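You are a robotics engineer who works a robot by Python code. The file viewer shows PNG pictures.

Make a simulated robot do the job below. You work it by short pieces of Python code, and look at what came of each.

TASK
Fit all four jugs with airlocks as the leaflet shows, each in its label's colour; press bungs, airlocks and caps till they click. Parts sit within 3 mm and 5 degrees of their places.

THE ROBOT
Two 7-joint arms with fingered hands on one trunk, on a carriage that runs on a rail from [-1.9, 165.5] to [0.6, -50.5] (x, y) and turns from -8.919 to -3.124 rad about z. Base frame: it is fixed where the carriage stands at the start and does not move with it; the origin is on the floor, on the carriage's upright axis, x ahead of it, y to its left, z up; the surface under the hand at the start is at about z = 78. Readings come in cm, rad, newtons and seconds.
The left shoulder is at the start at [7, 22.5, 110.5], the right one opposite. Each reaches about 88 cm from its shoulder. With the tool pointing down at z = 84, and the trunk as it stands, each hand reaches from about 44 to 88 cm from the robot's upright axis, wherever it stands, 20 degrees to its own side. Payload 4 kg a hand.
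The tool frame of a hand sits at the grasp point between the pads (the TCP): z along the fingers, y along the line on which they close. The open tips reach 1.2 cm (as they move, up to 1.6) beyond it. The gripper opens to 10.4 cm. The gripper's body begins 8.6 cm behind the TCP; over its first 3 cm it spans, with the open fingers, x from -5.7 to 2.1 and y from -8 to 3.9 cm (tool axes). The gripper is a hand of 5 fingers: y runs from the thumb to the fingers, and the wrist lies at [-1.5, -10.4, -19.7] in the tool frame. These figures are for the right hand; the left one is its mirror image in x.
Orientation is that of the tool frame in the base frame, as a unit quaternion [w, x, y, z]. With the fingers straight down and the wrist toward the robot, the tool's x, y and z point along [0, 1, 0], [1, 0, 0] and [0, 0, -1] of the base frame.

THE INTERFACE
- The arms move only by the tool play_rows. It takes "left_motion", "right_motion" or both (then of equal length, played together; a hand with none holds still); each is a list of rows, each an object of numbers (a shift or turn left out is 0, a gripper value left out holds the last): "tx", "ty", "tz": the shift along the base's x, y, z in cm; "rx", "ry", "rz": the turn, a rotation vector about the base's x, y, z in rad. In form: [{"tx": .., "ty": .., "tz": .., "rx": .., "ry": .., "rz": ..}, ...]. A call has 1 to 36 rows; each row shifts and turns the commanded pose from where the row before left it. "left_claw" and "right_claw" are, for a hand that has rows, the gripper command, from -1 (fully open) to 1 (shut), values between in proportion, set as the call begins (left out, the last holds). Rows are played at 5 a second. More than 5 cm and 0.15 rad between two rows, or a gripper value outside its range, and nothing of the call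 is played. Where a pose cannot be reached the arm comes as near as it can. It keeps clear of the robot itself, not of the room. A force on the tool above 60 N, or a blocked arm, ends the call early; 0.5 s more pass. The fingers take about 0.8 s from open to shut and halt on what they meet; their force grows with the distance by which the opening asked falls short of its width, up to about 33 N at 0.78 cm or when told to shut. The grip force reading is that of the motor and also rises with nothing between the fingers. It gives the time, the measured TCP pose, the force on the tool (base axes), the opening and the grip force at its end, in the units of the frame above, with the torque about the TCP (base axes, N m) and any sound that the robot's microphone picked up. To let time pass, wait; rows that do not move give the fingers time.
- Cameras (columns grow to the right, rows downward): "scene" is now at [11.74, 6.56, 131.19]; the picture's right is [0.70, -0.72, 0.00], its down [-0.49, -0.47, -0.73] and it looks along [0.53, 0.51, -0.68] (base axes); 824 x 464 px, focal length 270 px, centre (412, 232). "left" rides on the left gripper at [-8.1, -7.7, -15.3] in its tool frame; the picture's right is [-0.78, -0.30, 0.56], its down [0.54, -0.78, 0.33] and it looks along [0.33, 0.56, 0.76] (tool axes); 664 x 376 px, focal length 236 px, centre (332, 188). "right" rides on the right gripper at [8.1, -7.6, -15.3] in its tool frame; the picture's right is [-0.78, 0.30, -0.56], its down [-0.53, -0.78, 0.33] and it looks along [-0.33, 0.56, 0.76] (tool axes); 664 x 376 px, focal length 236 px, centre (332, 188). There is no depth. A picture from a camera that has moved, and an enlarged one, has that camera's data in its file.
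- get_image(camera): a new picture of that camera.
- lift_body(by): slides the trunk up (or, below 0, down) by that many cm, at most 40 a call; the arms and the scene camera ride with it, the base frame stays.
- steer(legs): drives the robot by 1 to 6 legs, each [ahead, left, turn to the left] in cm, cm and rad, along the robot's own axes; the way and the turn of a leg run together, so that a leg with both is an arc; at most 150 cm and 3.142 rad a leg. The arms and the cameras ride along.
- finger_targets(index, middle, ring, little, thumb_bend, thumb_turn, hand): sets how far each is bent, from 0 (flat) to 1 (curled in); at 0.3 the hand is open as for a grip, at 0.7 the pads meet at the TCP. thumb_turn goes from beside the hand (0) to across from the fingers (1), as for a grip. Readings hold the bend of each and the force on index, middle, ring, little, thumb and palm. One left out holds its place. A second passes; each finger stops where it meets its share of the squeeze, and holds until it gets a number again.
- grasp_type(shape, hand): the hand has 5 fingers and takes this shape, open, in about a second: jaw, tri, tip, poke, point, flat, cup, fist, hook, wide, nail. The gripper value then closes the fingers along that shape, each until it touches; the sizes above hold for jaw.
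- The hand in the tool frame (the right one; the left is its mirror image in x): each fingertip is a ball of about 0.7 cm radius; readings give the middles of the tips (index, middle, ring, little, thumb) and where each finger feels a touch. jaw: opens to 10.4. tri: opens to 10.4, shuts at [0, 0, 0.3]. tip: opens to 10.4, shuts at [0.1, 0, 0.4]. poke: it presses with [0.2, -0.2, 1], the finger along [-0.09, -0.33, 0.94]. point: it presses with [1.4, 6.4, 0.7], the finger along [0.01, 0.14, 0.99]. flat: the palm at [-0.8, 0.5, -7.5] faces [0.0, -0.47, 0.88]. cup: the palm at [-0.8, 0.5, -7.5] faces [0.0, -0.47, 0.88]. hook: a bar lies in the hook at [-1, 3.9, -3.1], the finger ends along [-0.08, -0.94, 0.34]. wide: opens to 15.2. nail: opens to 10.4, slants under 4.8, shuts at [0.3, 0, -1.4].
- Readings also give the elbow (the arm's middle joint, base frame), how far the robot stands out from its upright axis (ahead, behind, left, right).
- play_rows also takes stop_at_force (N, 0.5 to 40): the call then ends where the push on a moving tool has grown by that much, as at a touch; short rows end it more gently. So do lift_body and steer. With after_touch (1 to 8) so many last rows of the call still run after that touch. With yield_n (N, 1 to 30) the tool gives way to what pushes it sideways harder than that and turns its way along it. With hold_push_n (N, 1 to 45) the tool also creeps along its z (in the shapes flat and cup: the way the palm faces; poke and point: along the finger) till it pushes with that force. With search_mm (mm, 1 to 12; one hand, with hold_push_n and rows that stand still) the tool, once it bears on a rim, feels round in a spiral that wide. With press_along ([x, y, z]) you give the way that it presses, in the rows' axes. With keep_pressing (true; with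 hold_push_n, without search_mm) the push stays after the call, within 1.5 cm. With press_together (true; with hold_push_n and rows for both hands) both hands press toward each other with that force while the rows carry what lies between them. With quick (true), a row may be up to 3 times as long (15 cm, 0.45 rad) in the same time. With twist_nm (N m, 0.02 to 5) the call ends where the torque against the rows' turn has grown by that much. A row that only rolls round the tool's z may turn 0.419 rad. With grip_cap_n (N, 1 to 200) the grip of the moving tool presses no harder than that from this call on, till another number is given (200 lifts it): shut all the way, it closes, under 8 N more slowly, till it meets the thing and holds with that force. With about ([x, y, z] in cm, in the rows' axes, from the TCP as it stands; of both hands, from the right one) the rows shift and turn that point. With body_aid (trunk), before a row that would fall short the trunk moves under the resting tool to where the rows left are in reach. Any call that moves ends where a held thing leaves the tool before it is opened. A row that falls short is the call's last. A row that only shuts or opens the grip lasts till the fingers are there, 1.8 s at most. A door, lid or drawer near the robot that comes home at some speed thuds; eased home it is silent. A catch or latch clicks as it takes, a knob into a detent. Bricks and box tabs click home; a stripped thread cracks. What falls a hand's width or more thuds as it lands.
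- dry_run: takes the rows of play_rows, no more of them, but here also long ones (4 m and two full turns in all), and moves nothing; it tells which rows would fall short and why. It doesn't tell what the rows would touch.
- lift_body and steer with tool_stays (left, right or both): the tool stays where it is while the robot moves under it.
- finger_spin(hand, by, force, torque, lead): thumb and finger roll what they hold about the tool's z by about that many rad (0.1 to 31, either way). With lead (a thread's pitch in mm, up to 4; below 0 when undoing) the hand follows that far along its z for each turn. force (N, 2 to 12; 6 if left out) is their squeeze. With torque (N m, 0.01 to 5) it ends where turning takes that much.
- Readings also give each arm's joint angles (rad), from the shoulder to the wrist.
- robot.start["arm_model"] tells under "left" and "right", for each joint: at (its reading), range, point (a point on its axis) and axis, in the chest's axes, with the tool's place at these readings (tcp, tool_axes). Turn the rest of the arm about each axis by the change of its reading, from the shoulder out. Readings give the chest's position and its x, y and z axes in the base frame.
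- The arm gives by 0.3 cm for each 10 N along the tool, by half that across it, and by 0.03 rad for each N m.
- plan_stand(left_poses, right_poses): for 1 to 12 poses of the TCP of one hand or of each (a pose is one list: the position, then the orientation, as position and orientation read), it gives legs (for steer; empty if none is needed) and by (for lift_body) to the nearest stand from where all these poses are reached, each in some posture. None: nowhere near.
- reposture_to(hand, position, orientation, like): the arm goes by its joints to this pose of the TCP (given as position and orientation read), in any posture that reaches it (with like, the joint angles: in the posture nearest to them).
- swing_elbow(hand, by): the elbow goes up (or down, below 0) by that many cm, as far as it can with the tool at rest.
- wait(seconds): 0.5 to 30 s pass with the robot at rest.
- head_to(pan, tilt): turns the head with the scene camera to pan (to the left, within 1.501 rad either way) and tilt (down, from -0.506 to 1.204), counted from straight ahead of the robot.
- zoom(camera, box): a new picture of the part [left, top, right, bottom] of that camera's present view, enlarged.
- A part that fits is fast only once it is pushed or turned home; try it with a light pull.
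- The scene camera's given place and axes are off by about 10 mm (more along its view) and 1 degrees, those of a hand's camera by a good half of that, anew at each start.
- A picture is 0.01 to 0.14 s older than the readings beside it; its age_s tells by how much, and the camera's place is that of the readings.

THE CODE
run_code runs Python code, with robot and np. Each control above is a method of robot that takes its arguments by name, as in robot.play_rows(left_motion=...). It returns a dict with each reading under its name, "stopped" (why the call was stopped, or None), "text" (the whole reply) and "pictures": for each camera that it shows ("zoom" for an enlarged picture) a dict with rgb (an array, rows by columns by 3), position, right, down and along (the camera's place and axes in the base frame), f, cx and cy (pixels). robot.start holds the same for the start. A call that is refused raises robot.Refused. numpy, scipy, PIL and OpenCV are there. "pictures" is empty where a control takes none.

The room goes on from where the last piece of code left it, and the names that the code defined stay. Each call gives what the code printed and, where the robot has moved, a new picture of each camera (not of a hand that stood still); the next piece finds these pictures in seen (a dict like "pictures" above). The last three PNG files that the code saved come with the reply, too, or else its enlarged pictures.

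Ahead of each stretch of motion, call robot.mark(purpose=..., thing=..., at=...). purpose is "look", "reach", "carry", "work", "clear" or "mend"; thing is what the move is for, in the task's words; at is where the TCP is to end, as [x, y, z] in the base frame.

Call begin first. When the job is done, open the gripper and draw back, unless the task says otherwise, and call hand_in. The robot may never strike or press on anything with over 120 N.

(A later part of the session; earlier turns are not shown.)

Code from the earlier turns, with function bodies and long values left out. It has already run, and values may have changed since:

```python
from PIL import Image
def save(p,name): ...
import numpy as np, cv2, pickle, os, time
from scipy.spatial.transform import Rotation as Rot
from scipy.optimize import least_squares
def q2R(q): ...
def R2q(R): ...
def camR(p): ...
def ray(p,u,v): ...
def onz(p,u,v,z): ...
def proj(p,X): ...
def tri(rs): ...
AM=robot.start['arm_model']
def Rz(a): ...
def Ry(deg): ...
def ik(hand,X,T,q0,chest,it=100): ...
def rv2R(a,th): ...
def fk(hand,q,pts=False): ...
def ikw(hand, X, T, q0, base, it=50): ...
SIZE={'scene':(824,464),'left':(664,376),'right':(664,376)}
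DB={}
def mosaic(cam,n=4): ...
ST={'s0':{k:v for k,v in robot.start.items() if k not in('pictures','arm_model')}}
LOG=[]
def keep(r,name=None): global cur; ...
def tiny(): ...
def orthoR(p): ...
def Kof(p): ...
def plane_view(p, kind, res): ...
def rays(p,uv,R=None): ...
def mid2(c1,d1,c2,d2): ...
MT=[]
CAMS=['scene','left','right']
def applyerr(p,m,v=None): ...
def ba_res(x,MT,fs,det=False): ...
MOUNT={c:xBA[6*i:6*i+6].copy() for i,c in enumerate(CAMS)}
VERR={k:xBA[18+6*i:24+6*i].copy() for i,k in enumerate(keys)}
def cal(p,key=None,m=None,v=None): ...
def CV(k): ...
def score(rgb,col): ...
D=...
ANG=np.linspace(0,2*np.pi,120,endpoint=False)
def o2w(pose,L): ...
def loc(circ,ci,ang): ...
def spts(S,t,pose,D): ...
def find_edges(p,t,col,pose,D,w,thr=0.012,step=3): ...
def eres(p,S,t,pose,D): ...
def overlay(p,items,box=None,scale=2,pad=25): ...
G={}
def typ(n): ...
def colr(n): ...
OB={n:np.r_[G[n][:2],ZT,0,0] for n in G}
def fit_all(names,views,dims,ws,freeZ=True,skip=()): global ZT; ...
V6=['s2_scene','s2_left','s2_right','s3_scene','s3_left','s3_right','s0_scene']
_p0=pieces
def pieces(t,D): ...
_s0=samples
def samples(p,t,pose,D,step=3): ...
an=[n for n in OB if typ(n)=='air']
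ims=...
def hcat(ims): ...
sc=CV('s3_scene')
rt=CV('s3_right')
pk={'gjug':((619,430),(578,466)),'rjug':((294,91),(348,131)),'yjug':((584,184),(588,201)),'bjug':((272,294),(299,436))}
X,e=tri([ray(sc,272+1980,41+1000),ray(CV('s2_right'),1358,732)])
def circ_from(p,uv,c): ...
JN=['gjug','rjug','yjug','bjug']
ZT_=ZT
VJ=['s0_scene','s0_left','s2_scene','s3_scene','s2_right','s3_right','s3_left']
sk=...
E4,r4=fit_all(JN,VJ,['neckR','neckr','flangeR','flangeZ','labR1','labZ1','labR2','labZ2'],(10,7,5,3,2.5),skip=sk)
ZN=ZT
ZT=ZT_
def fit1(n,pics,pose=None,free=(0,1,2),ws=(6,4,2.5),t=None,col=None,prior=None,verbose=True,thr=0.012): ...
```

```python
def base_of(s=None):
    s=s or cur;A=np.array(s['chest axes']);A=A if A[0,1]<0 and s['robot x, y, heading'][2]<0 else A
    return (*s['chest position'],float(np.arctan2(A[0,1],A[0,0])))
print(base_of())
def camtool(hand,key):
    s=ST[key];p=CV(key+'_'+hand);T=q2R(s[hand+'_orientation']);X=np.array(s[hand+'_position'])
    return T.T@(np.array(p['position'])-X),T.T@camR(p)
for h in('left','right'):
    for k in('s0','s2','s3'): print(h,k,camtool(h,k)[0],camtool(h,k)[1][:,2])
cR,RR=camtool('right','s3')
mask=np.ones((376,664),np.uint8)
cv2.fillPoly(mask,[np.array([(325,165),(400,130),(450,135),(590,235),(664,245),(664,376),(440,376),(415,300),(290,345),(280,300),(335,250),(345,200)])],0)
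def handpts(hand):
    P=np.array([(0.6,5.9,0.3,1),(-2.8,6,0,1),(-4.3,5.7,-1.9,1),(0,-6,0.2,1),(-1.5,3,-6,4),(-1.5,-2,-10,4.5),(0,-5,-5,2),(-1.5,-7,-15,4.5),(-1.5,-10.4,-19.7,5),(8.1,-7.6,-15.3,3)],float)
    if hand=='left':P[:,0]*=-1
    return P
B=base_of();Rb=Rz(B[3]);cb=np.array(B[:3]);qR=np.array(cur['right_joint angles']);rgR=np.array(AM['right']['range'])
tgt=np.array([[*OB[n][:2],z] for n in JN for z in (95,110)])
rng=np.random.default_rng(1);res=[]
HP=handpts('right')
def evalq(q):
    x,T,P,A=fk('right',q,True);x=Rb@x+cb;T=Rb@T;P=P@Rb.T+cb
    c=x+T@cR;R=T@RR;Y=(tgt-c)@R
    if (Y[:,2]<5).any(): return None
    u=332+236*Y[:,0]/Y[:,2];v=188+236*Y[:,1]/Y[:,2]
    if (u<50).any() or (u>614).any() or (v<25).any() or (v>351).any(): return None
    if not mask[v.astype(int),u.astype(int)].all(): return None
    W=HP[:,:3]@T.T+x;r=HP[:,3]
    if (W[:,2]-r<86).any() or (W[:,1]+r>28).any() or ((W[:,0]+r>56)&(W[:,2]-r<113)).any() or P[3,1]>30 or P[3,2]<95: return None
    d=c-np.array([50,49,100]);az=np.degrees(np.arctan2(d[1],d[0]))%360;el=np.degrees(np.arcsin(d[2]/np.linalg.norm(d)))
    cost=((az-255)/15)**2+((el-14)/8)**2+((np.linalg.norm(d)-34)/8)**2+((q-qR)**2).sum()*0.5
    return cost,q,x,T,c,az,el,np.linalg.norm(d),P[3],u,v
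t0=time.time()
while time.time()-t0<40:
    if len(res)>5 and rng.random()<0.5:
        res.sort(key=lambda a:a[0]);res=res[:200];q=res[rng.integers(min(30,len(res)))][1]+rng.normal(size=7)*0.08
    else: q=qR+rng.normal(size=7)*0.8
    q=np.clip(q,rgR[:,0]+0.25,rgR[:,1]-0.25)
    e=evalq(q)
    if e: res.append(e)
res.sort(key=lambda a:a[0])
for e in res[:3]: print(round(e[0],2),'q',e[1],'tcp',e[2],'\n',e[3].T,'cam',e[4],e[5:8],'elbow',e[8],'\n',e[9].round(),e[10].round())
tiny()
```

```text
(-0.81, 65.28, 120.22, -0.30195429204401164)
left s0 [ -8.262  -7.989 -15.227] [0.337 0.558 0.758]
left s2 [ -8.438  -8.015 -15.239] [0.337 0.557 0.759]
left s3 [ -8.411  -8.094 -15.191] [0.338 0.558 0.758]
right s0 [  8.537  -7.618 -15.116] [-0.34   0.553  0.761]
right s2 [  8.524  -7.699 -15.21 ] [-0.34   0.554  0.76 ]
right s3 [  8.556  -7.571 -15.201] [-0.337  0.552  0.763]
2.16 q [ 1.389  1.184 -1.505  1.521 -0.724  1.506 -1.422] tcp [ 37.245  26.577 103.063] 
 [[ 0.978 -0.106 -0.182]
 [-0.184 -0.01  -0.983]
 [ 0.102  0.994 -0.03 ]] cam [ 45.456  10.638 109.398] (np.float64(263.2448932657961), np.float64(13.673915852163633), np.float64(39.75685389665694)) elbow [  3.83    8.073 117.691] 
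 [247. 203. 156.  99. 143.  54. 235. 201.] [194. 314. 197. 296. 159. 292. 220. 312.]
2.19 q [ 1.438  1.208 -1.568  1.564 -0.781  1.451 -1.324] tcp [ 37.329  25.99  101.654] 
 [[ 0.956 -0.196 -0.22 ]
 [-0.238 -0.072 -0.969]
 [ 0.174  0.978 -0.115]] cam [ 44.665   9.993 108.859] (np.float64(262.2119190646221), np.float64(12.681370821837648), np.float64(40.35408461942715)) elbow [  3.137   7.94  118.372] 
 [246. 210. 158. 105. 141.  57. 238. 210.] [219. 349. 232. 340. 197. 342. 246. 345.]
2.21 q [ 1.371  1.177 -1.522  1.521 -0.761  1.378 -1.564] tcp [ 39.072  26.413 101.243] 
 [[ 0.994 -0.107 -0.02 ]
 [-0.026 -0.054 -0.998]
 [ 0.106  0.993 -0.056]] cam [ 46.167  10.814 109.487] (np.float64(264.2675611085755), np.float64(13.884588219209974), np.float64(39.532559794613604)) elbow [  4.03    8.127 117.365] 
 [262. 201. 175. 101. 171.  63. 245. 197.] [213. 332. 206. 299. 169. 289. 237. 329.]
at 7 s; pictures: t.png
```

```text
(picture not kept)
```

```python
def pose_of(hand,s=None):
    s=s or cur;return np.array(s[hand+'_position'],float),q2R(s[hand+'_orientation'])
def curve(pts,rad=6.):
    pts=[np.array(p,float) for p in pts];out=[pts[0]]
    rads=rad if hasattr(rad,'__len__') else [rad]*len(pts)
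    for i in range(1,len(pts)-1):
        a,b,c=pts[i-1:i+2];la=np.linalg.norm(b-a);lc=np.linalg.norm(c-b);r=rads[i-1]
        A=b+(a-b)/la*min(r,la*(0.5 if i>1 else 0.9));C=b+(c-b)/lc*min(r,lc*(0.5 if i<len(pts)-2 else 0.9))
        for t in np.linspace(0,1,15): out.append((1-t)**2*A+2*t*(1-t)*b+t*t*C)
    out.append(pts[-1]);out=np.array(out)
    s=np.r_[0,np.cumsum(np.linalg.norm(np.diff(out,axis=0),axis=1))];return out,s
def profile(n,ramp=3):
    v=np.minimum(np.minimum(np.arange(1,n+1),np.arange(n,0,-1))/(ramp+0.5),1);return np.r_[0,np.cumsum(v)]/v.sum()
def plan(X0,T0,pts,T1=None,vmax=4.4,rad=6.,rot=(0,1),n=None,wmax=0.135,ramp=3):
    out,s=curve([X0]+list(pts),rad);L=s[-1]
    rv=Rot.from_matrix((T0 if T1 is None else T1)@T0.T).as_rotvec();m=n or 1
    while True:
        u=profile(m,ramp);X=np.c_[[np.interp(u*L,s,out[:,k]) for k in range(3)]].T
        w=np.clip((u-rot[0])/(rot[1]-rot[0]),0,1)
        if np.diff(u).max()*L<=vmax and np.diff(w).max()*np.linalg.norm(rv)<=wmax: break
        m+=1
    rows=[dict(zip(('tx','ty','tz','rx','ry','rz'),map(float,np.r_[X[i+1]-X[i],rv*(w[i+1]-w[i])]))) for i in range(m)]
    Ts=[Rot.from_rotvec(rv*a).as_matrix()@T0 for a in w]
    return rows,X,Ts
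def claw(width): return float(np.clip(1-2*width/10.4,-1,1))
e=res[0];XRp=e[2]+np.array([0,-2.5,0]);TRp=e[3]
XR,TR=pose_of('right');XL,TL=pose_of('left')
rr,Xr,Tr=plan(XR,TR,[[39,30,116],XRp],TRp,rad=12)
rl,Xl,Tl=plan(XL,TL,[[*OB['gring'][:2],95],[*OB['gring'][:2],85]],Ry(-45),n=len(rr),rot=(0,0.8))
print(len(rr),len(rl))
print(robot.dry_run(left_motion=rl,right_motion=rr)['text'])
def seq(X0,T0,L):
    rows=[]
    for X,T in L:
        X=np.array(X,float);rows.append(dict(zip(('tx','ty','tz','rx','ry','rz'),map(float,np.r_[X-X0,Rot.from_matrix(T@T0.T).as_rotvec()]))));X0,T0=X,T
    return rows
d=robot.dry_run(left_motion=seq(XL,TL,[([41,99,85],Ry(-45)),([41,99,80],Ry(-45)),([43,99,92],Ry(-45)),([50,75,103],Ry(-45)),([44,42.6,103],Ry(-45)),([44,42.6,96],Ry(-45)),([44,42.6,112],Ry(-45))]))
print(d['text'],d.keys())
tiny()
```

```text
18 18
every row is in reach
left fingertips at the last pose, as now bent (base frame): [[44.6, 94.5, 84.7], [45.9, 95.6, 84.6], [47.2, 96.8, 85.0], [48.0, 98.0, 86.9], [36.8, 103.2, 84.8]]
right fingertips at the last pose, as now bent (base frame): [[36.8, 24.2, 97.3], [35.1, 24.4, 97.5], [33.4, 24.2, 97.9], [31.8, 22.5, 98.4], [38.4, 24.2, 108.9]]
left hand would fall short: row 5, 6, 7 (row 5: the arm would meet the other arm; short by 13.2 cm and 0.0 rad; the last pose is in reach with the trunk moved by -15.0 cm; with body_aid the robot looks for a place from which the rows are in reach)
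left fingertips at the last pose, as now bent (base frame): [[47.6, 37.9, 111.7], [48.9, 39.0, 111.6], [50.2, 40.2, 112.0], [51.0, 41.5, 113.9], [39.8, 46.6, 111.8]] dict_keys(['stopped', 'text', 'left hand would fall short', 'left fingertips at the last pose, as now bent (base frame)', 'pictures'])
at 7 s; pictures: scene, t.png
```

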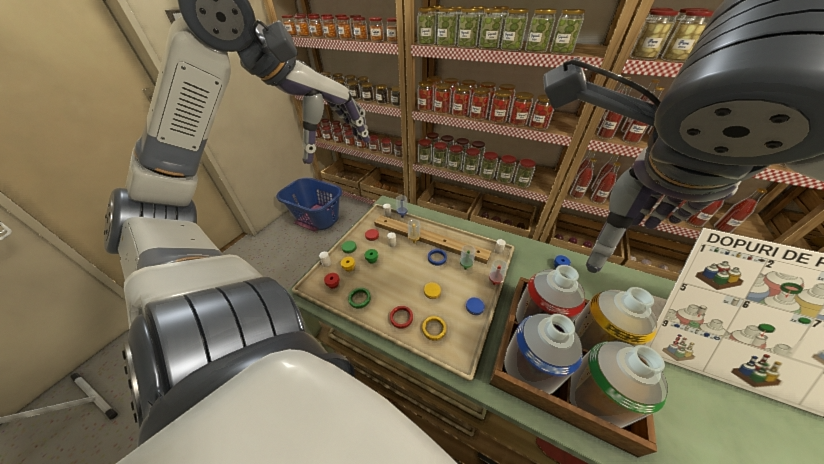

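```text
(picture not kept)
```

```python
def brief(r,h='left'):
    T=q2R(r[h+'_orientation']);yaw=np.degrees(np.arctan2(T[1,1],T[0,1]))
    ex={k:v for k,v in r.items() if k not in ST['s3'] and k not in('pictures',) and not k.startswith('right')}
    print(f"t={r['clock']} stop={r['stopped']} pos={r[h+'_position']} yaw={yaw:.1f} z-axis={T[:,2]} F={r[h+'_wrist_force']} w={r[h+'_width']} ff={r[h+'_finger forces']} elbow={r[h+'_elbow']} q={r[h+'_joint angles']} chest={r['chest position']}",ex or '')
robot.mark(purpose="reach",thing="green ring",at=[*map(float,OB['gring'][:2]),79.9])
r=keep(robot.grasp_type(shape="tri",hand="left"));print(r['left_fingertips'],r['left_bend'])
XR,TR=pose_of('right');XL,TL=pose_of('left')
rr,Xr,Tr=plan(XR,TR,[[39,30,116],XRp],TRp,rad=12)
rl,Xl,Tl=plan(XL,TL,[[*OB['gring'][:2],95],[*OB['gring'][:2],84]],Ry(-45),n=len(rr),rot=(0,0.8))
r=keep(robot.play_rows(left_motion=rl,right_motion=rr,left_claw=claw(7.1)),'s4');print(r['text'])
```

```text
[[-0.89, 5.83, 0.32], [0.86, 5.96, 0.36], [2.45, -0.69, -5.12], [3.59, -0.91, -5.51], [0.0, -5.96, 0.18]] [0.31, 0.3, 0.92, 0.92, 0.3, 0.97]
clock: 12.1
left_position: [40.95, 99.21, 84.08]
left_orientation: [-0.001, 0.924, 0.383, -0.001]
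left_wrist_force: [-0.3, 0.1, -0.2]
left_moment: [0.0, 0.01, 0.0]
left_width: 7.04
left_finger_force: 0.1
left_shape: tri
left_bend: [0.43, 0.43, 0.95, 0.96, 0.43, 0.99]
left_finger forces: [0.1, 0.1, 0.0, 0.0, 0.0, 0.1]
left_fingertips: [[-0.85, 4.23, 0.37], [0.82, 4.21, 0.39], [2.56, -0.76, -5.5], [3.65, -0.81, -6.23], [-0.08, -4.29, 0.24]]
left_joint angles: [-0.648, 0.559, 0.799, 2.112, 1.281, -1.34, -0.737]
left_elbow: [3.39, 107.47, 96.99]
right_position: [37.17, 24.06, 103.07]
right_orientation: [-0.695, 0.711, -0.104, -0.026]
right_wrist_force: [1.0, -0.2, -0.1]
right_moment: [-0.01, 0.01, -0.03]
right_width: 10.37
right_finger_force: 0.1
right_shape: jaw
right_bend: [0.3, 0.3, 0.3, 0.3, 0.3, 0.97]
right_finger forces: [0.0, 0.0, 0.0, 0.1, 0.0, 0.1]
right_fingertips: [[0.61, 5.83, 0.32], [-1.11, 5.93, 0.42], [-2.79, 5.9, 0.06], [-4.32, 5.72, -1.91], [0.06, -5.93, 0.2]]
right_joint angles: [1.279, 1.178, -1.354, 1.449, -0.771, 1.585, -1.436]
right_elbow: [3.91, 8.16, 116.27]
left joints allow a turn about the tool's z of: [3.142, -2.618]
right joints allow a turn about the tool's z of: [0.698, -1.396]
trunk travel left (down, up): [-69.8, 24.2]
robot x, y, heading: [-0.64, 64.88, -0.3]
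stands out: [57.5, 49.8, 120.3, 134.8]
chest position: [-0.83, 65.13, 120.42]
chest axes: [[0.9546, -0.2979, 0.0001], [0.2979, 0.9546, 0.0001], [-0.0001, 0.0, 1.0]]
head pan, tilt: [0.771, 0.747]
at 12 s; pictures: scene, right, left
```

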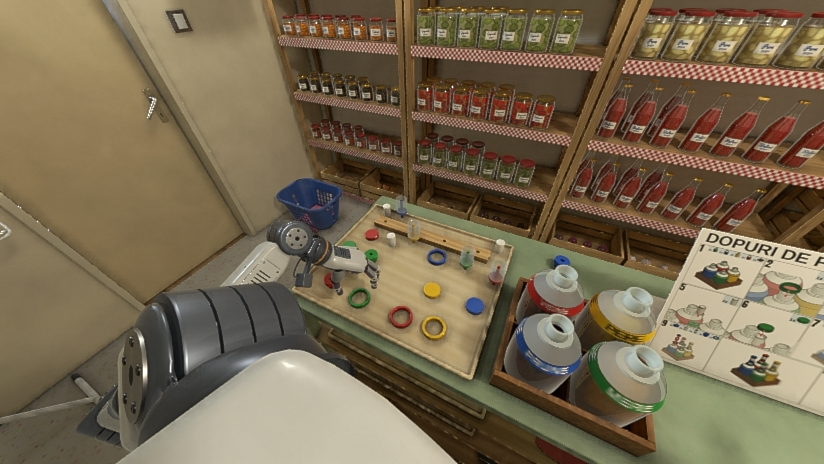

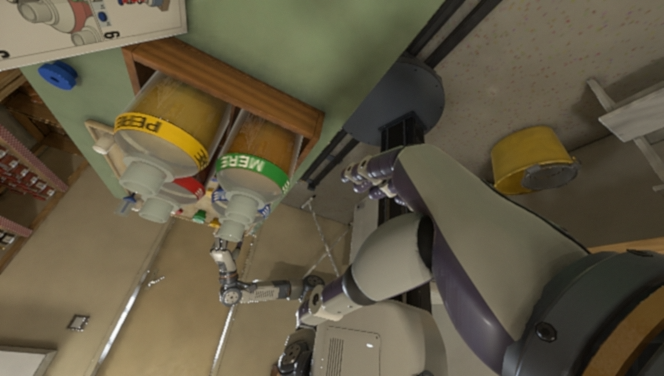

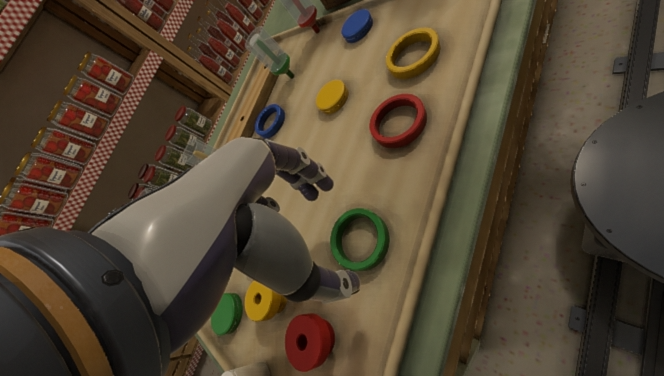

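```python
for c in ('scene','left','right'):
    DB['s4_'+c]=mosaic(c); print({k:v for k,v in DB['s4_'+c].items() if k!='rgb'})
    VERR['s4_'+c]=np.zeros(6)
Image.fromarray(overlay(CV('s4_left'),[(typ(n),OB[n]) for n in ('gring','rring','yring','ycap','bcap','rbung','ybung','gair','bring')],scale=1)).save('a.png')
Image.fromarray(overlay(CV('s4_right'),[('jug',OB[n]) for n in JN]+[('bung',OB['bbung'])],scale=1.2)[::-1,::-1]).save('b.png')
Image.fromarray(cv2.resize(DB['s4_scene']['rgb'][860:1260,1040:1600],None,fx=2,fy=2,interpolation=cv2.INTER_CUBIC)).save('c.png')
```

```text
{'position': array([ 12.43,  67.86, 141.03]), 'right': array([ 0.452, -0.892,  0.   ]), 'down': array([-0.606, -0.307, -0.734]), 'along': array([ 0.654,  0.332, -0.679]), 'f': 1078.2, 'cx': 1648.0, 'cy': 928.0, 'age_s': 0.033, 'cam': 'scene'}
{'position': array([29.77, 98.84, 99.44]), 'right': array([-0.76 , -0.34 , -0.554]), 'down': array([-0.173,  0.927, -0.332]), 'along': array([ 0.627, -0.156, -0.763]), 'f': 944.3, 'cx': 1328.0, 'cy': 752.0, 'age_s': 0.046, 'cam': 'left'}
{'position': array([ 44.8 ,   8.18, 109.49]), 'right': array([-0.873, -0.469, -0.132]), 'down': array([-0.344,  0.401,  0.849]), 'along': array([-0.345,  0.787, -0.512]), 'f': 944.3, 'cx': 1328.0, 'cy': 752.0, 'age_s': 0.048, 'cam': 'right'}
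at 12 s; pictures: a.png, b.png, c.png
```

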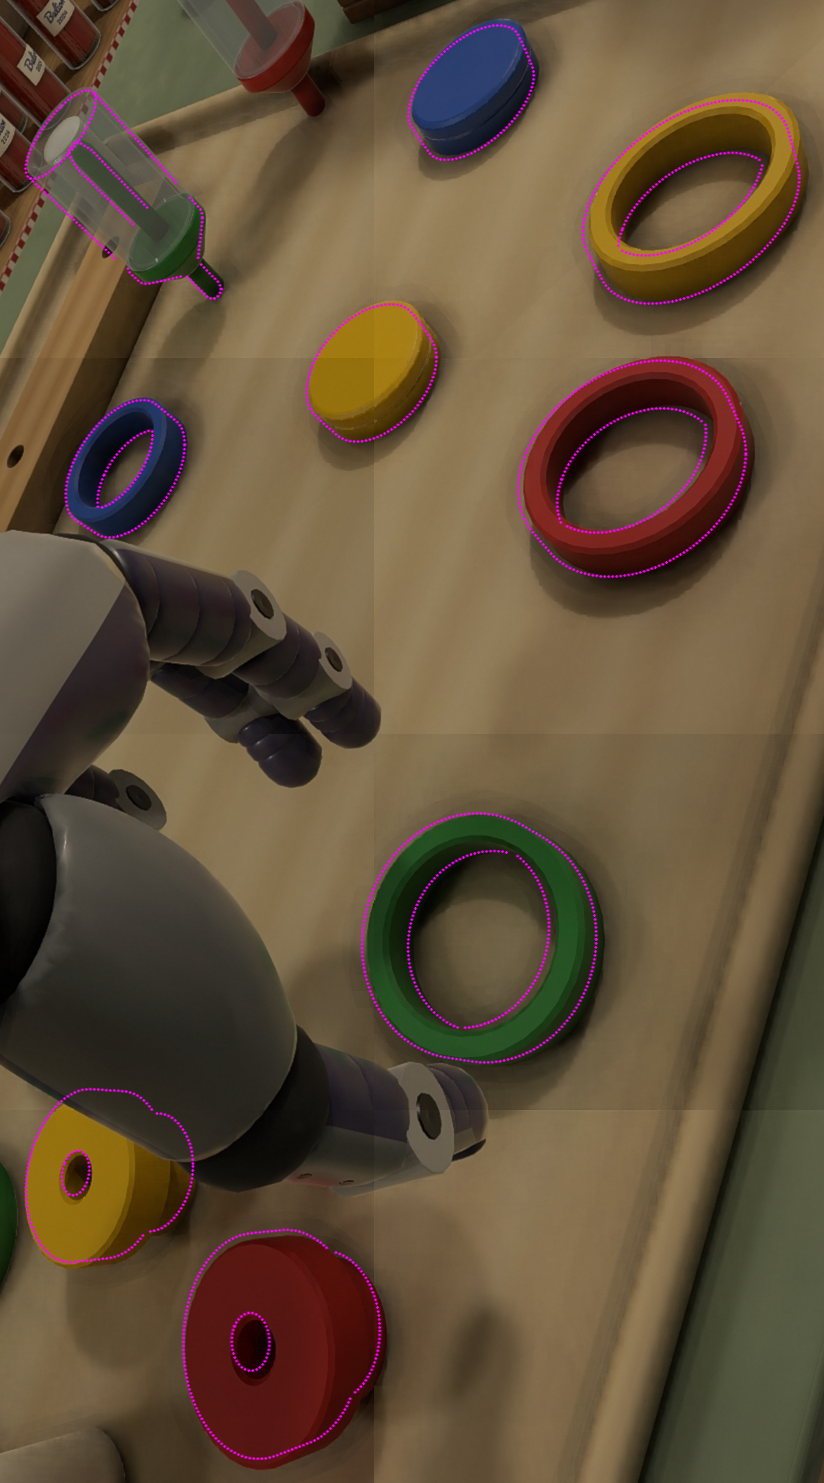

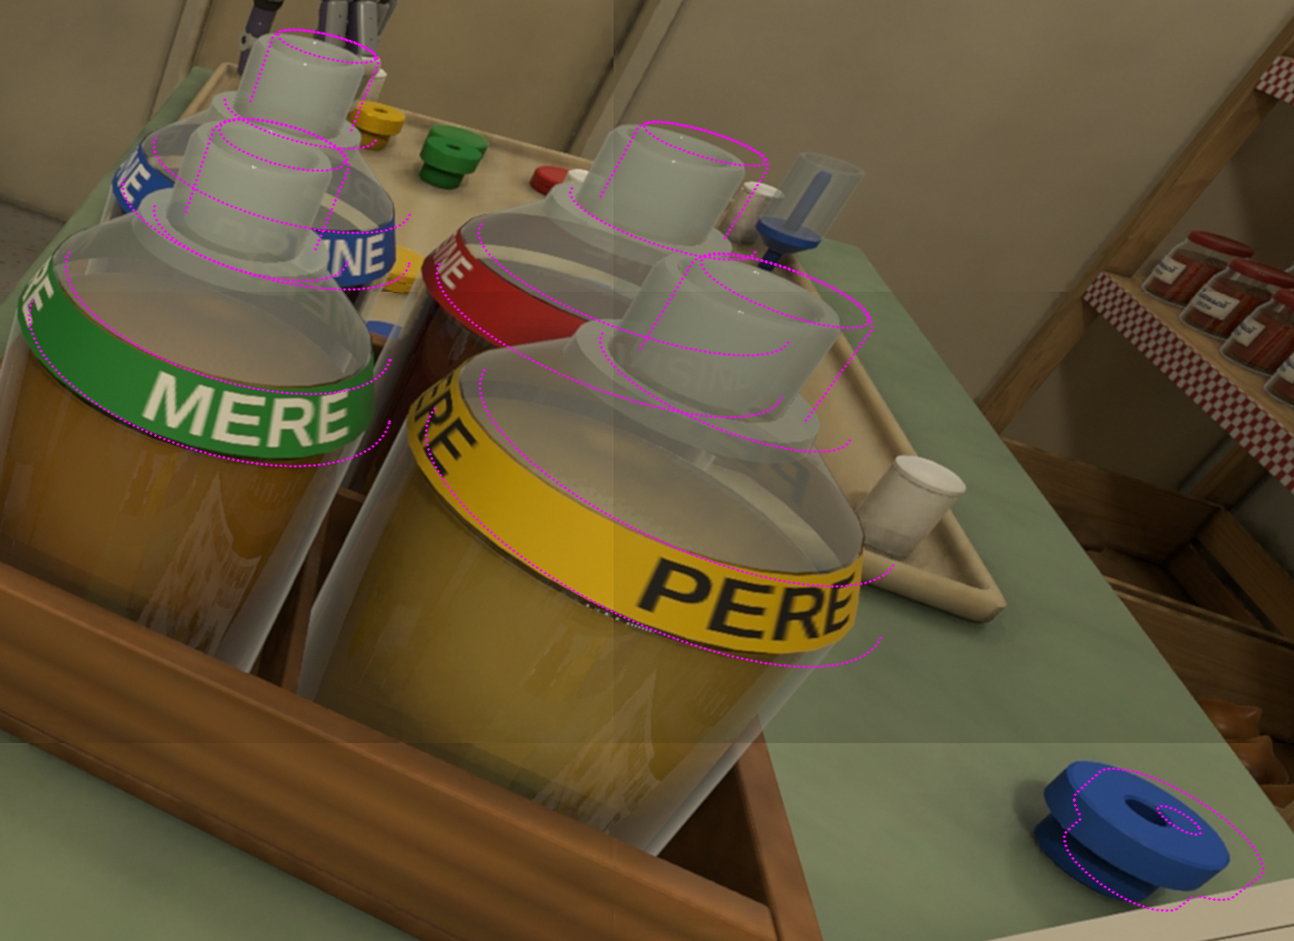

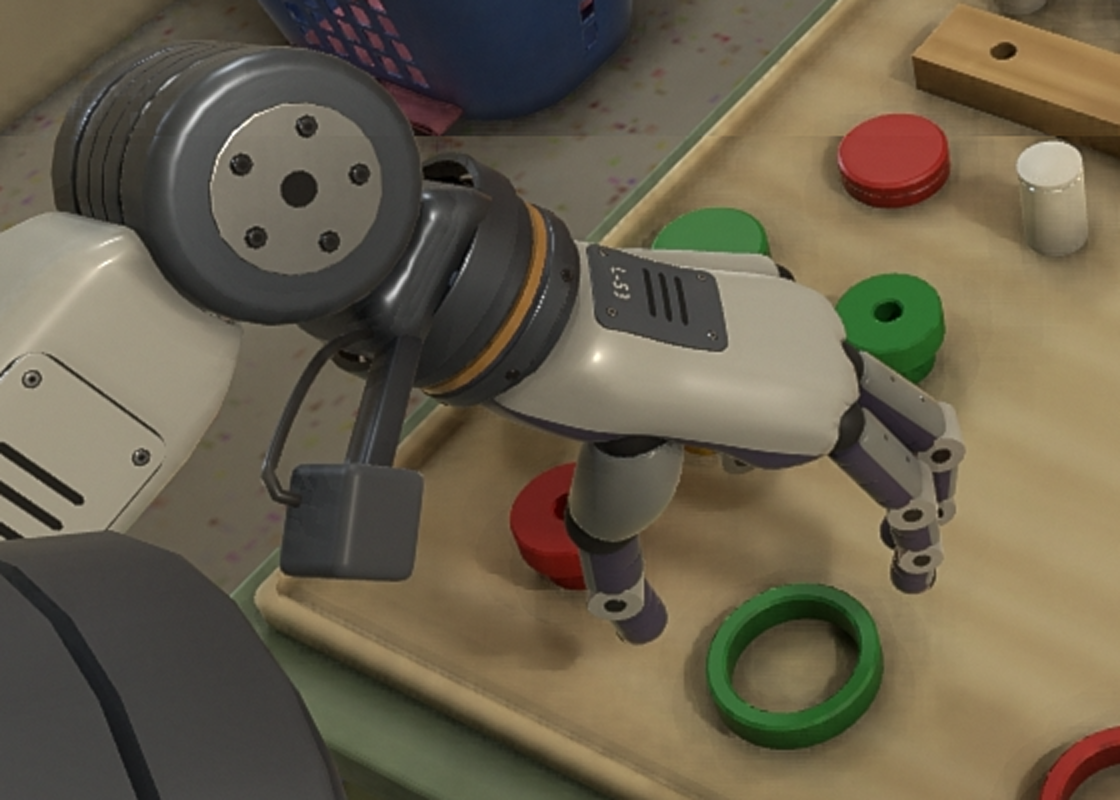

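```python
def fit_view(p,names,v0=None,ws=(14,9,5,3),sig=(0.5,0.006),verbose=True,m=None):
    v=np.zeros(6) if v0 is None else np.array(v0)
    for w in ws:
        c=cal(p,v=v,m=m);E=[(n,find_edges(c,typ(n),colr(n),OB[n],D,w,step=5)) for n in names];E=[(n,S,spts(S,typ(n),OB[n],D)) for n,S in E if len(S)>10]
        X=np.vstack([e[2] for e in E]);S=np.vstack([e[1] for e in E])
        f=lambda v:np.r_[((proj(cal(p,v=v,m=m),X)-S[:,6:8])*S[:,8:10]).sum(1),v[:3]/sig[0]*2,v[3:]/sig[1]*2]
        s=least_squares(f,v,loss='cauchy',f_scale=max(0.6,w/5),x_scale=[1,1,1,.02,.02,.02]);v=s.x
    if verbose: print('view err',v[:3],np.degrees(v[3:]),'med',round(float(np.median(np.abs(s.fun))),2),len(S))
    return v
VIS={'s4_left':['gring','rring','yring','ycap','bcap','rbung','gair','bring','rair'],'s4_right':JN+['bbung','gbung','f4','bair']}
VERR['s4_left']=fit_view(DB['s4_left'],VIS['s4_left'])
VERR['s4_right']=fit_view(DB['s4_right'],VIS['s4_right'],v0=[0.55,0,0,0,0,0])
TR_=[n for n in OB if typ(n)!='jug' and n!='bbung']
VIS.update({'s0_scene':[n for n in TR_ if n not in('gbung','gcap','bcap','f4','bair','rair')]+JN,'s0_left':['gjug','yjug','bjug','bbung','rbung','gring','rring'],
 's2_scene':TR_+['rjug','yjug','bjug'],'s2_left':TR_,'s2_right':[n for n in TR_ if n not in('f1','rbung','ybung','gcap')]+['rjug','gjug','bbung'],
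 's3_scene':TR_+JN+['bbung'],'s3_left':TR_+['bbung','rjug'],'s3_right':['yring','ycap','bcap','bring','gair','rair','f4','bbung']+JN,
 's4_scene':[n for n in TR_ if n not in('f1','rbung','ybung','gcap')]+JN+['bbung']})
def bundle(vkeys,ws=(3,),dims=(),sv=0.07,sr=0.001):
    global ZT,ZN
    names=[n for n in OB if any(n in VIS[k] for k in vkeys)]
    for w in ws:
        E=[]
        for k in vkeys:
            c=CV(k)
            for n in VIS[k]:
                S=find_edges(c,typ(n),colr(n),OB[n],D,w,step=6)
                if len(S)>8: E.append((k,names.index(n),S,spts(S,typ(n),np.zeros(5),D)))
        byv={k:(np.concatenate([np.full(len(e[2]),e[1]) for e in E if e[0]==k]),np.vstack([e[2] for e in E if e[0]==k]),np.vstack([e[3] for e in E if e[0]==k])) for k in vkeys}
        zi=np.array([1 if typ(n)=='jug' else 2 if n=='bbung' else 0 for n in names]);nv=len(vkeys)
        MS=[(a,b,kd,ua[:60],ub[:60]) for a,b,kd,ua,ub in MT]
        def f(x):
            M=x[:18].reshape(3,6);V=x[18:18+6*nv].reshape(-1,6);Z=x[18+6*nv:21+6*nv];P=np.c_[x[21+6*nv:].reshape(-1,2),Z[zi]];out=[];PP={}
            for i,k in enumerate(vkeys):
                c=cal(DB[k],m=M[CAMS.index(DB[k]['cam'])],v=V[i]);PP[k]=(c['position'],camR(c));j,S,L=byv[k]
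                e=((proj(c,L+P[j])-S[:,6:8])*S[:,8:10]).sum(1)/(c['f']/1000)
                out.append(np.sign(e)*np.sqrt(np.log1p((e/0.7)**2))*0.35)
            for a,b,kind,ua,ub in MS:
                d1=rays(DB[a],ua,PP[a][1]);d2=rays(DB[b],ub,PP[b][1]);bb=PP[b][0]-PP[a][0];bb=bb/np.linalg.norm(bb)
                n1=np.cross(bb,d1);n2=np.cross(bb,d2);e=(n1*d2).sum(1)/np.sqrt((n1**2).sum(1)+(n2**2).sum(1))*1000
                out.append(np.sign(e)*np.sqrt(np.log1p((e/0.4)**2))*0.8)
            out+=[(M[:,:3]/np.array([[0.9],[0.5],[0.5]])).ravel(),(M[:,3:]/np.array([[0.012],[0.008],[0.008]])).ravel(),(V[:,:3]/sv).ravel(),(V[:,3:]/sr).ravel()]
            return np.concatenate(out)
        x0=np.r_[np.concatenate([MOUNT[c] for c in CAMS]),np.concatenate([VERR[k] for k in vkeys]),ZT,ZN,OB['bbung'][2],np.concatenate([OB[n][:2] for n in names])]
        s=least_squares(f,x0,x_scale='jac',max_nfev=25);x=s.x
        for i,c in enumerate(CAMS): MOUNT[c]=x[6*i:6*i+6].copy()
        for i,k in enumerate(vkeys): VERR[k]=x[18+6*i:24+6*i].copy()
        Z=x[18+6*nv:21+6*nv];ZT,ZN=Z[:2];P=x[21+6*nv:].reshape(-1,2)
        sh=np.mean([P[i]-OB[n][:2] for i,n in enumerate(names)],0)
        for i,n in enumerate(names): OB[n]=np.r_[P[i],Z[zi[i]],0,0]
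        print('cost',round(s.cost,1),'Z',Z,'mean shift',sh)
    sd=np.sqrt(np.diag(np.linalg.inv(s.jac.T@s.jac)));k57=np.array([1,1,1,57.3,57.3,57.3])
    for i,c in enumerate(CAMS): print(c,MOUNT[c]*k57,'+-',sd[6*i:6*i+6]*k57)
    for k in vkeys: print(k,VERR[k]*k57)
    print('sd Z',sd[18+6*nv:23+6*nv])
t0=time.time();VK=list(DB);bundle(VK,ws=(3,3));print(time.time()-t0)
tiny()
```

```text
view err [ 0.231 -0.059 -0.116] [ 0.141 -0.05   0.013] med 0.34 1399
view err [ 0.421 -0.522  0.092] [ 0.33  -0.024 -0.064] med 0.9 1104
Traceback (most recent call last):
  File "code26", line 56, in <module>
    t0=time.time();VK=list(DB);bundle(VK,ws=(3,3));print(time.time()-t0)
                               ~~~~~~^^^^^^^^^^^^^
  File "code26", line 21, in bundle
    names=[n for n in OB if any(n in VIS[k] for k in vkeys)]
                            ~~~^^^^^^^^^^^^^^^^^^^^^^^^^^^^
  File "code26", line 21, in <genexpr>
    names=[n for n in OB if any(n in VIS[k] for k in vkeys)]
                                     ~~~^^^
KeyError: 's0_right'
at 12 s; pictures: none, as the robot has not moved
```

```python
VIS['s0_right']=['yjug']
t0=time.time();VK=list(DB);bundle(VK,ws=(5,3));print(time.time()-t0)
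Image.fromarray(overlay(CV('s4_right'),[('jug',OB[n]) for n in JN]+[('bung',OB['bbung']),('bung',OB['gbung']),('air',OB['bair']),('float',OB['f4'])],scale=1.2)[::-1,::-1]).save('b.png')
```

```text
cost 2094.1 Z [78.562 97.854 78.023] mean shift [-0.224  0.273]
cost 1908.6 Z [78.559 97.852 78.012] mean shift [-0.002  0.002]
scene [ 0.388  0.69  -1.243 -0.068 -1.166  0.286] +- [0.06  0.06  0.129 0.035 0.04  0.04 ]
left [ 0.161  0.481 -0.402 -0.043 -0.236 -0.427] +- [0.061 0.065 0.121 0.037 0.035 0.041]
right [-0.385 -0.319 -0.164 -0.403  0.026 -0.1  ] +- [0.091 0.07  0.085 0.038 0.034 0.04 ]
s0_scene [ 0.016  0.026  0.05  -0.006  0.014 -0.004]
s0_left [ 0.     0.035 -0.05  -0.061  0.008 -0.036]
s0_right [-0.001  0.059 -0.052 -0.008  0.069  0.026]
s2_scene [ 0.031 -0.017 -0.018 -0.007  0.005  0.005]
s2_left [ 0.002  0.05   0.102  0.107 -0.043  0.024]
s2_right [ 0.122 -0.051 -0.024 -0.011 -0.064 -0.061]
s3_scene [-0.026  0.006 -0.02   0.003 -0.013 -0.003]
s3_left [-0.047 -0.066  0.038 -0.055  0.061  0.032]
s3_right [-0.063  0.034  0.019  0.003 -0.067  0.043]
s4_scene [-0.028 -0.007 -0.01   0.01  -0.005  0.007]
s4_left [ 0.002 -0.013 -0.089  0.008 -0.024 -0.013]
s4_right [-0.008 -0.055  0.054  0.064  0.003 -0.005]
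sd Z [0.094 0.092 0.094 0.081 0.072]
258.9249963760376
at 12 s; pictures: b.png
```

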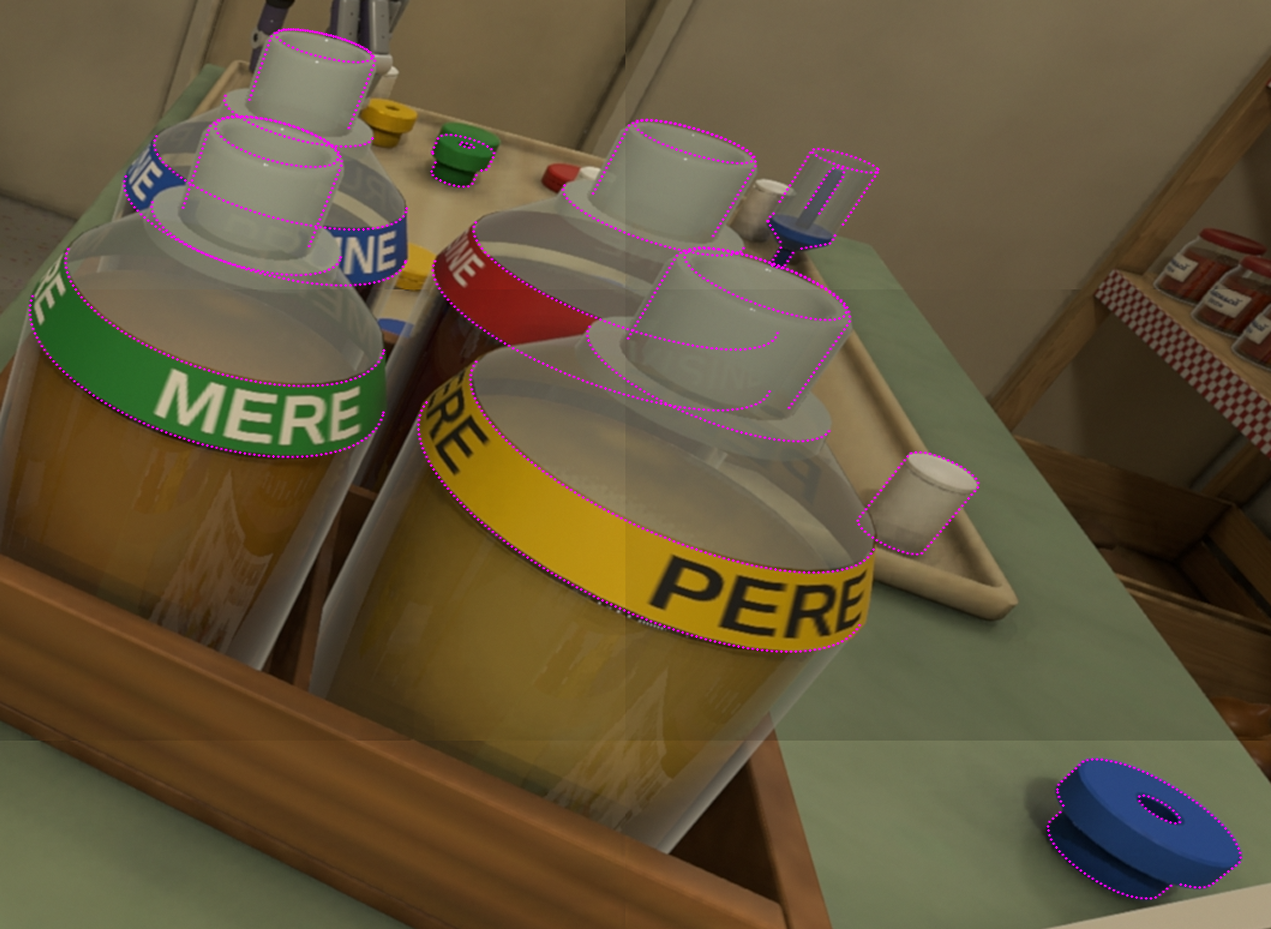

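```python
REL=[]
def addrel(s,p):
    T=q2R(s['left_orientation']);X=np.array(s['left_position']);REL.append((T.T@(np.array(p['position'])-X),T.T@orthoR(p)))
for k in('s0','s2','s3','s4'): addrel(ST[k],DB[k+'_left'])
def mountL():
    c=np.mean([a for a,b in REL],0);R=Rot.from_matrix(np.array([b for a,b in REL])).mean().as_matrix();m=MOUNT['left']
    return c+R@m[:3],R@Rot.from_rotvec(m[3:]).as_matrix()
print(np.array([a for a,b in REL]),mountL())
def toolview(p):
    c,R=mountL();q=dict(p);q['position']=c;q['right'],q['down'],q['along']=R.T;return q
def tcp_from_cam(c):
    cm,Rm=mountL();T=camR(c)@Rm.T;return np.array(c['position'])-T@cm,T
def draw_tips(p,s,scale=2,pad=60):
    q=toolview(p);tips=np.array(s['left_fingertips'])[[0,1,4]];im=p['rgb'].copy();uv=proj(q,tips)
    x0,y0=np.maximum(uv.min(0)-pad*p['f']/944,0).astype(int);x1,y1=(uv.max(0)+pad*p['f']/944).astype(int)
    im=cv2.resize(im[y0:y1,x0:x1],None,fx=scale,fy=scale,interpolation=cv2.INTER_CUBIC)
    for t in tips:
        d=t-q['position'];d/=np.linalg.norm(d);a=np.cross(d,[0,0,1]);a/=np.linalg.norm(a);b=np.cross(d,a)
        for u,v in proj(q,t+0.7*(np.outer(np.cos(ANG[::3]),a)+np.outer(np.sin(ANG[::3]),b))): cv2.circle(im,(int((u-x0)*scale),int((v-y0)*scale)),1,(0,255,255),-1)
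    return im
Image.fromarray(draw_tips(DB['s4_left'],ST['s4'])).save('a.png')
Xt,Tt=tcp_from_cam(CV('s4_left'));print(Xt,Tt[:,2],cur['left_position'])
for n in OB: print(n,OB[n][:3],end='; ')
```

```text
[[ -8.06   -7.49  -15.28 ]
 [ -8.273  -7.499 -15.192]
 [ -8.157  -7.618 -15.19 ]
 [ -8.18   -7.688 -15.331]] (array([ -8.169,  -8.218, -15.306]), array([[-0.778,  0.529,  0.338],
       [-0.289, -0.779,  0.556],
       [ 0.558,  0.336,  0.759]]))
[40.856 99.259 84.069] [-0.003 -0.    -1.   ] [40.95, 99.21, 84.08]
gring [40.752 99.431 78.559]; rring [40.993 86.645 78.559]; yring [41.995 78.06  78.559]; bring [63.499 86.693 78.559]; gbung [ 53.986 104.282  78.559]; ybung [ 48.247 108.712  78.559]; rbung [ 41.342 109.017  78.559]; gcap [ 54.865 113.704  78.559]; rcap [ 62.914 110.265  78.559]; ycap [51.712 82.962 78.559]; bcap [52.367 71.076 78.559]; f1 [ 46.565 115.99   78.559]; f2 [ 62.71  102.281  78.559]; f3 [ 75.188 111.612  78.559]; f4 [75.046 70.633 78.559]; gair [63.554 77.607 78.559]; rair [61.949 68.606 78.559]; yair [66.543 96.219 78.559]; bair [ 76.122 105.909  78.559]; bbung [77.502 52.864 78.012]; gjug [43.661 42.913 97.852]; rjug [56.116 55.637 97.852]; yjug [56.266 43.053 97.852]; bjug [43.517 55.506 97.852];
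at 12 s; pictures: a.png
```

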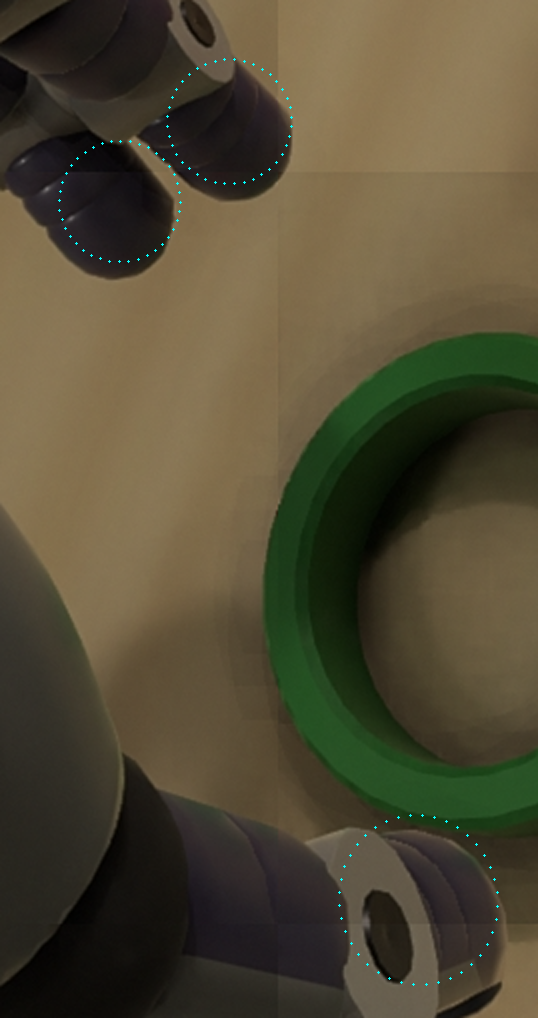

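```python
def rows_lin(d,n=None,step=1.5,rv=(0,0,0),ramp=1):
    d=np.array(d,float);rv=np.array(rv,float)
    n=n or max(1,int(np.ceil(max(np.linalg.norm(d)/step,np.linalg.norm(rv)/0.1))));u=np.diff(profile(n,ramp))
    return [dict(zip(('tx','ty','tz','rx','ry','rz'),map(float,np.r_[d*a,rv*a]))) for a in u]
ZERO={'tx':0.0}
def play(rows,name=None,show=True,**k):
    r=keep(robot.play_rows(left_motion=rows,**k),name)
    if show: brief(r)
    if 'left' in r['pictures']: addrel(r,r['pictures']['left'])
    return r
ST['s3']['left joints allow a turn about the tool\'s z of']=0
rows=rows_lin([-0.1,0.1,-2.8],2)+rows_lin([0,0,-1.55],3)
r=play(rows,stop_at_force=3)
r=play([ZERO],'g1',left_claw=1,grip_cap_n=10);print(r['text'])
```

```text
t=14.3 stop=None pos=[40.89, 99.2, 79.84] yaw=-45.1 z-axis=[ 0.  0. -1.] F=[-0.2, 0.7, 1.0] w=7.0 ff=[0.1, 2.1, 0.0, 0.0, 0.1, 0.1] elbow=[2.68, 106.38, 96.25] q=[-0.639, 0.513, 0.724, 2.035, 1.236, -1.264, -0.824] chest=[-0.84, 65.12, 120.42] {'left_touch': [None, [1.13, 4.29, 1.24], None, None, None]}
t=15.4 stop=None pos=[40.88, 99.18, 79.87] yaw=-45.0 z-axis=[-0.002 -0.001 -1.   ] F=[0.7, -1.2, 2.8] w=4.91 ff=[2.1, 0.1, 0.1, 0.1, 0.8, 0.1] elbow=[2.56, 106.39, 95.95] q=[-0.639, 0.513, 0.724, 2.035, 1.237, -1.264, -0.824] chest=[-0.84, 65.1, 120.42] {'left_mean force': [0.46, -0.45, 2.6], 'left_touch': [[-1.22, 3.28, 1.19], None, None, None, [-0.39, -3.65, 1.23]]}
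clock: 15.4
left_position: [40.88, 99.18, 79.87]
left_orientation: [0.0, 0.924, 0.383, -0.001]
left_wrist_force: [0.7, -1.2, 2.8]
left_mean force: [0.46, -0.45, 2.6]
left_moment: [-0.06, 0.01, 0.01]
left_width: 4.91
left_finger_force: 0.0
left_shape: tri
left_bend: [0.51, 0.53, 0.95, 0.96, 0.5, 1.0]
left_finger forces: [2.1, 0.1, 0.1, 0.1, 0.8, 0.1]
left_fingertips: [[-0.86, 3.09, 0.44], [0.92, 3.04, 0.51], [2.56, -0.76, -5.5], [3.65, -0.81, -6.23], [-0.07, -3.35, 0.31]]
left_touch: [[-1.22, 3.28, 1.19], -, -, -, [-0.39, -3.65, 1.23]]
left_joint angles: [-0.639, 0.513, 0.724, 2.035, 1.237, -1.264, -0.824]
left_elbow: [2.56, 106.39, 95.95]
right_position: [37.14, 24.05, 103.08]
right_orientation: [-0.695, 0.711, -0.104, -0.025]
right_wrist_force: [-0.1, 0.3, -0.5]
right_mean force: [-0.14, 0.01, -0.01]
right_moment: [-0.01, -0.02, -0.02]
right_width: 10.37
right_finger_force: 0.0
right_shape: jaw
right_bend: [0.3, 0.3, 0.3, 0.3, 0.3, 0.97]
right_finger forces: [0.0, 0.0, 0.1, 0.1, 0.0, 0.0]
right_fingertips: [[0.61, 5.83, 0.32], [-1.11, 5.93, 0.42], [-2.79, 5.9, 0.06], [-4.32, 5.72, -1.91], [0.06, -5.93, 0.2]]
right_joint angles: [1.279, 1.18, -1.354, 1.452, -0.773, 1.585, -1.435]
right_elbow: [3.72, 7.85, 116.16]
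left joints allow a turn about the tool's z of: [3.142, -1.745]
trunk travel left (down, up): [-69.8, 24.2]
robot x, y, heading: [-0.64, 64.88, -0.3]
stands out: [57.5, 49.8, 120.3, 134.8]
chest position: [-0.84, 65.1, 120.42]
chest axes: [[0.9546, -0.2979, 0.0001], [0.2979, 0.9546, 0.0003], [-0.0002, -0.0003, 1.0]]
head pan, tilt: [0.771, 0.747]
at 15 s; pictures: scene, left
```

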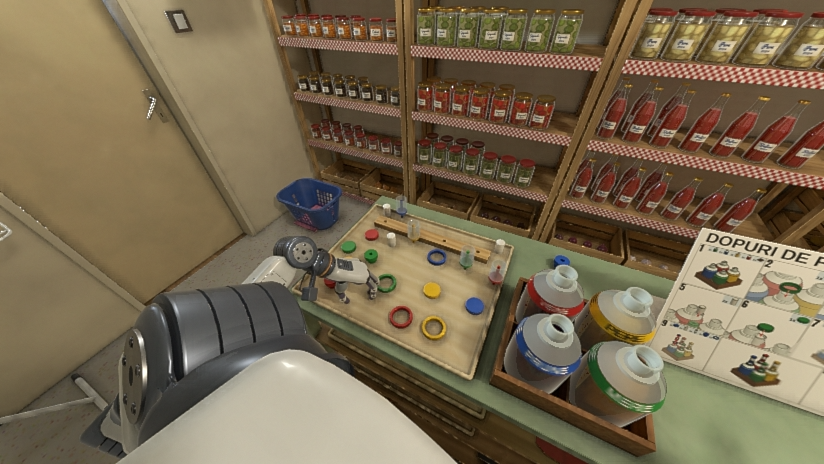

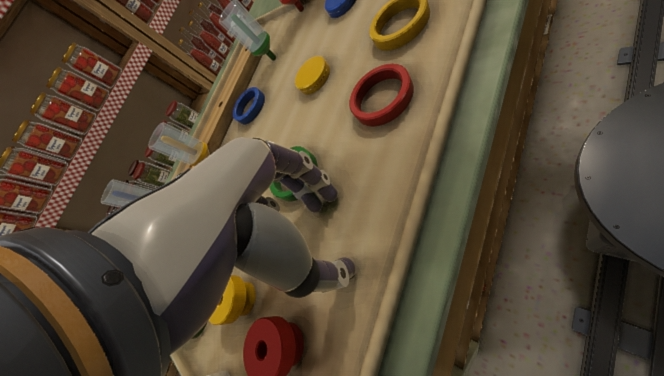

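```python
def zoomat(cam,X,k=6,v=None,guess=None):
    W,H=SIZE[cam]
    g=guess or cal(dict(robot.get_image(camera=cam)['pictures'][cam],cam=cam),v=v)
    u,vv=proj(g,X)[0];w,h=W/k,H/k
    l=float(np.clip(u-w/2,0,W-w));t=float(np.clip(vv-h/2,0,H-h))
    p=dict(robot.zoom(camera=cam,box=[l,t,l+w,t+h])['pictures']['zoom']);p['cam']=cam;return p
a=zoomat('scene',[44,98,80],6);b=zoomat('left',[43,98,79.5],2.5)
save(a,'a.png');save(b,'b.png')
print(onz(cal(dict(seen['scene'],cam='scene')),386,282,79.8))
print(LOG[-2]['text'][:900])
```

```text
[48.165 95.501 79.8  ]
clock: 14.3
left_position: [40.89, 99.2, 79.84]
left_orientation: [0.0, 0.924, 0.382, 0.0]
left_wrist_force: [-0.2, 0.7, 1.0]
left_moment: [-0.03, -0.07, 0.01]
left_width: 7.0
left_finger_force: 0.1
left_shape: tri
left_bend: [0.43, 0.43, 0.95, 0.96, 0.43, 0.99]
left_finger forces: [0.1, 2.1, 0.0, 0.0, 0.1, 0.1]
left_fingertips: [[-0.85, 4.23, 0.37], [0.82, 4.21, 0.39], [2.56, -0.76, -5.5], [3.65, -0.81, -6.23], [-0.08, -4.29, 0.24]]
left_touch: [-, [1.13, 4.29, 1.24], -, -, -]
left_joint angles: [-0.639, 0.513, 0.724, 2.035, 1.236, -1.264, -0.824]
left_elbow: [2.68, 106.38, 96.25]
right_position: [37.14, 24.07, 103.1]
right_orientation: [-0.695, 0.711, -0.102, -0.025]
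right_wrist_force: [0.2, 0.9, 0.3]
right_moment: [0.02, 0.02, -0.02]
right_width: 10.37
right_finger_force: 0.1
right_shape: jaw
right_bend: [0.3, 0.3, 0.3, 0.3, 0.3, 0.97]
right_finger forces: [0.0, 0.1, 0.1, 0.1, 0.0, 0.
at 15 s; pictures: a.png, b.png
```

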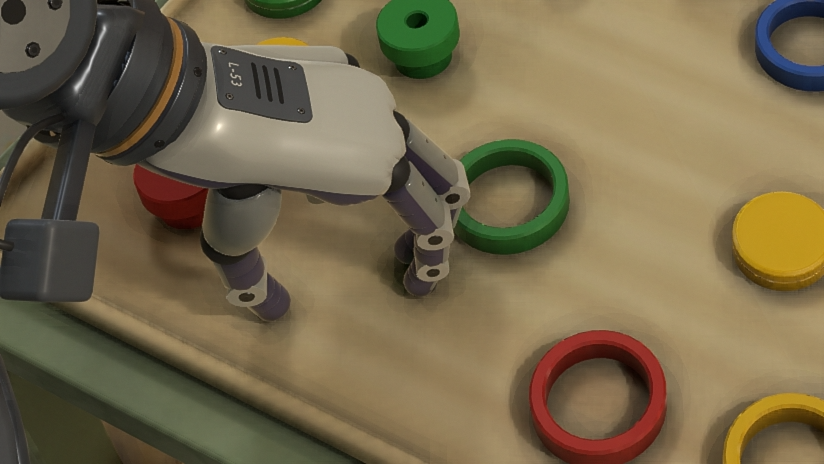

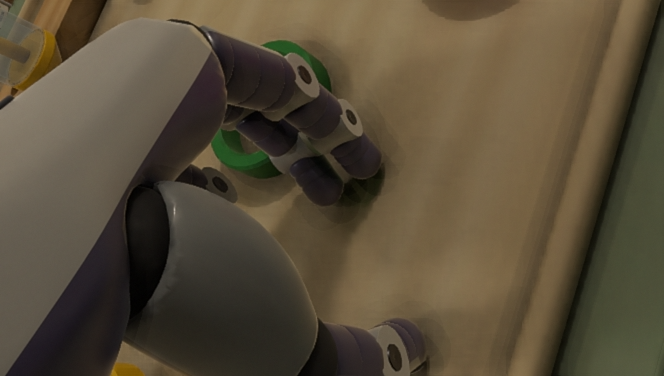

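```python
VS=VERR['s4_scene'].copy();SC0=CV('s4_scene');RT0=CV('s4_right')
def fixed(p,ref):
    q=dict(p)
    for k in('position','right','down','along'): q[k]=ref[k]
    return q
def full(cam):
    W,H=SIZE[cam];return dict(f=269.55 if cam=='scene' else 236.08,cx=W/2,cy=H/2)
def zs(X,k=6): return fixed(zoomat('scene',X,k,guess=fixed(full('scene'),SC0)),SC0)
def zr(X,k=6): return fixed(zoomat('right',X,k,guess=fixed(full('right'),RT0)),RT0)
p=zs([52,102,80])
new=fit1('gring',[p],pose=[48.2,95.6,ZT,0,0],free=(0,1),ws=(12,6,3))
for n in('gbung','gcap','rcap','f2','rring','ybung','rbung'):
    q=fit1(n,[p],free=(0,1),verbose=False);print(n,q[:2]-OB[n][:2])
Image.fromarray(overlay(p,[('ring',new)]+[(typ(n),OB[n]) for n in('gbung','gcap','rcap','f2','ybung','rbung','f1')],box=[0,0,824,464],scale=1.5)).save('a.png')
pl=cal(dict(zoomat('left',[43,107,80],2.5)))
Image.fromarray(overlay(pl,[(typ(n),OB[n]) for n in('ybung','rbung')],box=[0,0,664,376],scale=1.5)).save('b.png')
```

```text
gring [48.148 95.563 78.559] tilt [0. 0.] n [175] med 0.15
gbung [-0.002  0.012]
gcap [-0.014  0.002]
rcap [-0.019  0.004]
f2 [-0.009  0.013]
rring [0. 0.]
ybung [-0.016  0.092]
rbung [-0.032 -0.013]
at 15 s; pictures: a.png, b.png
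```

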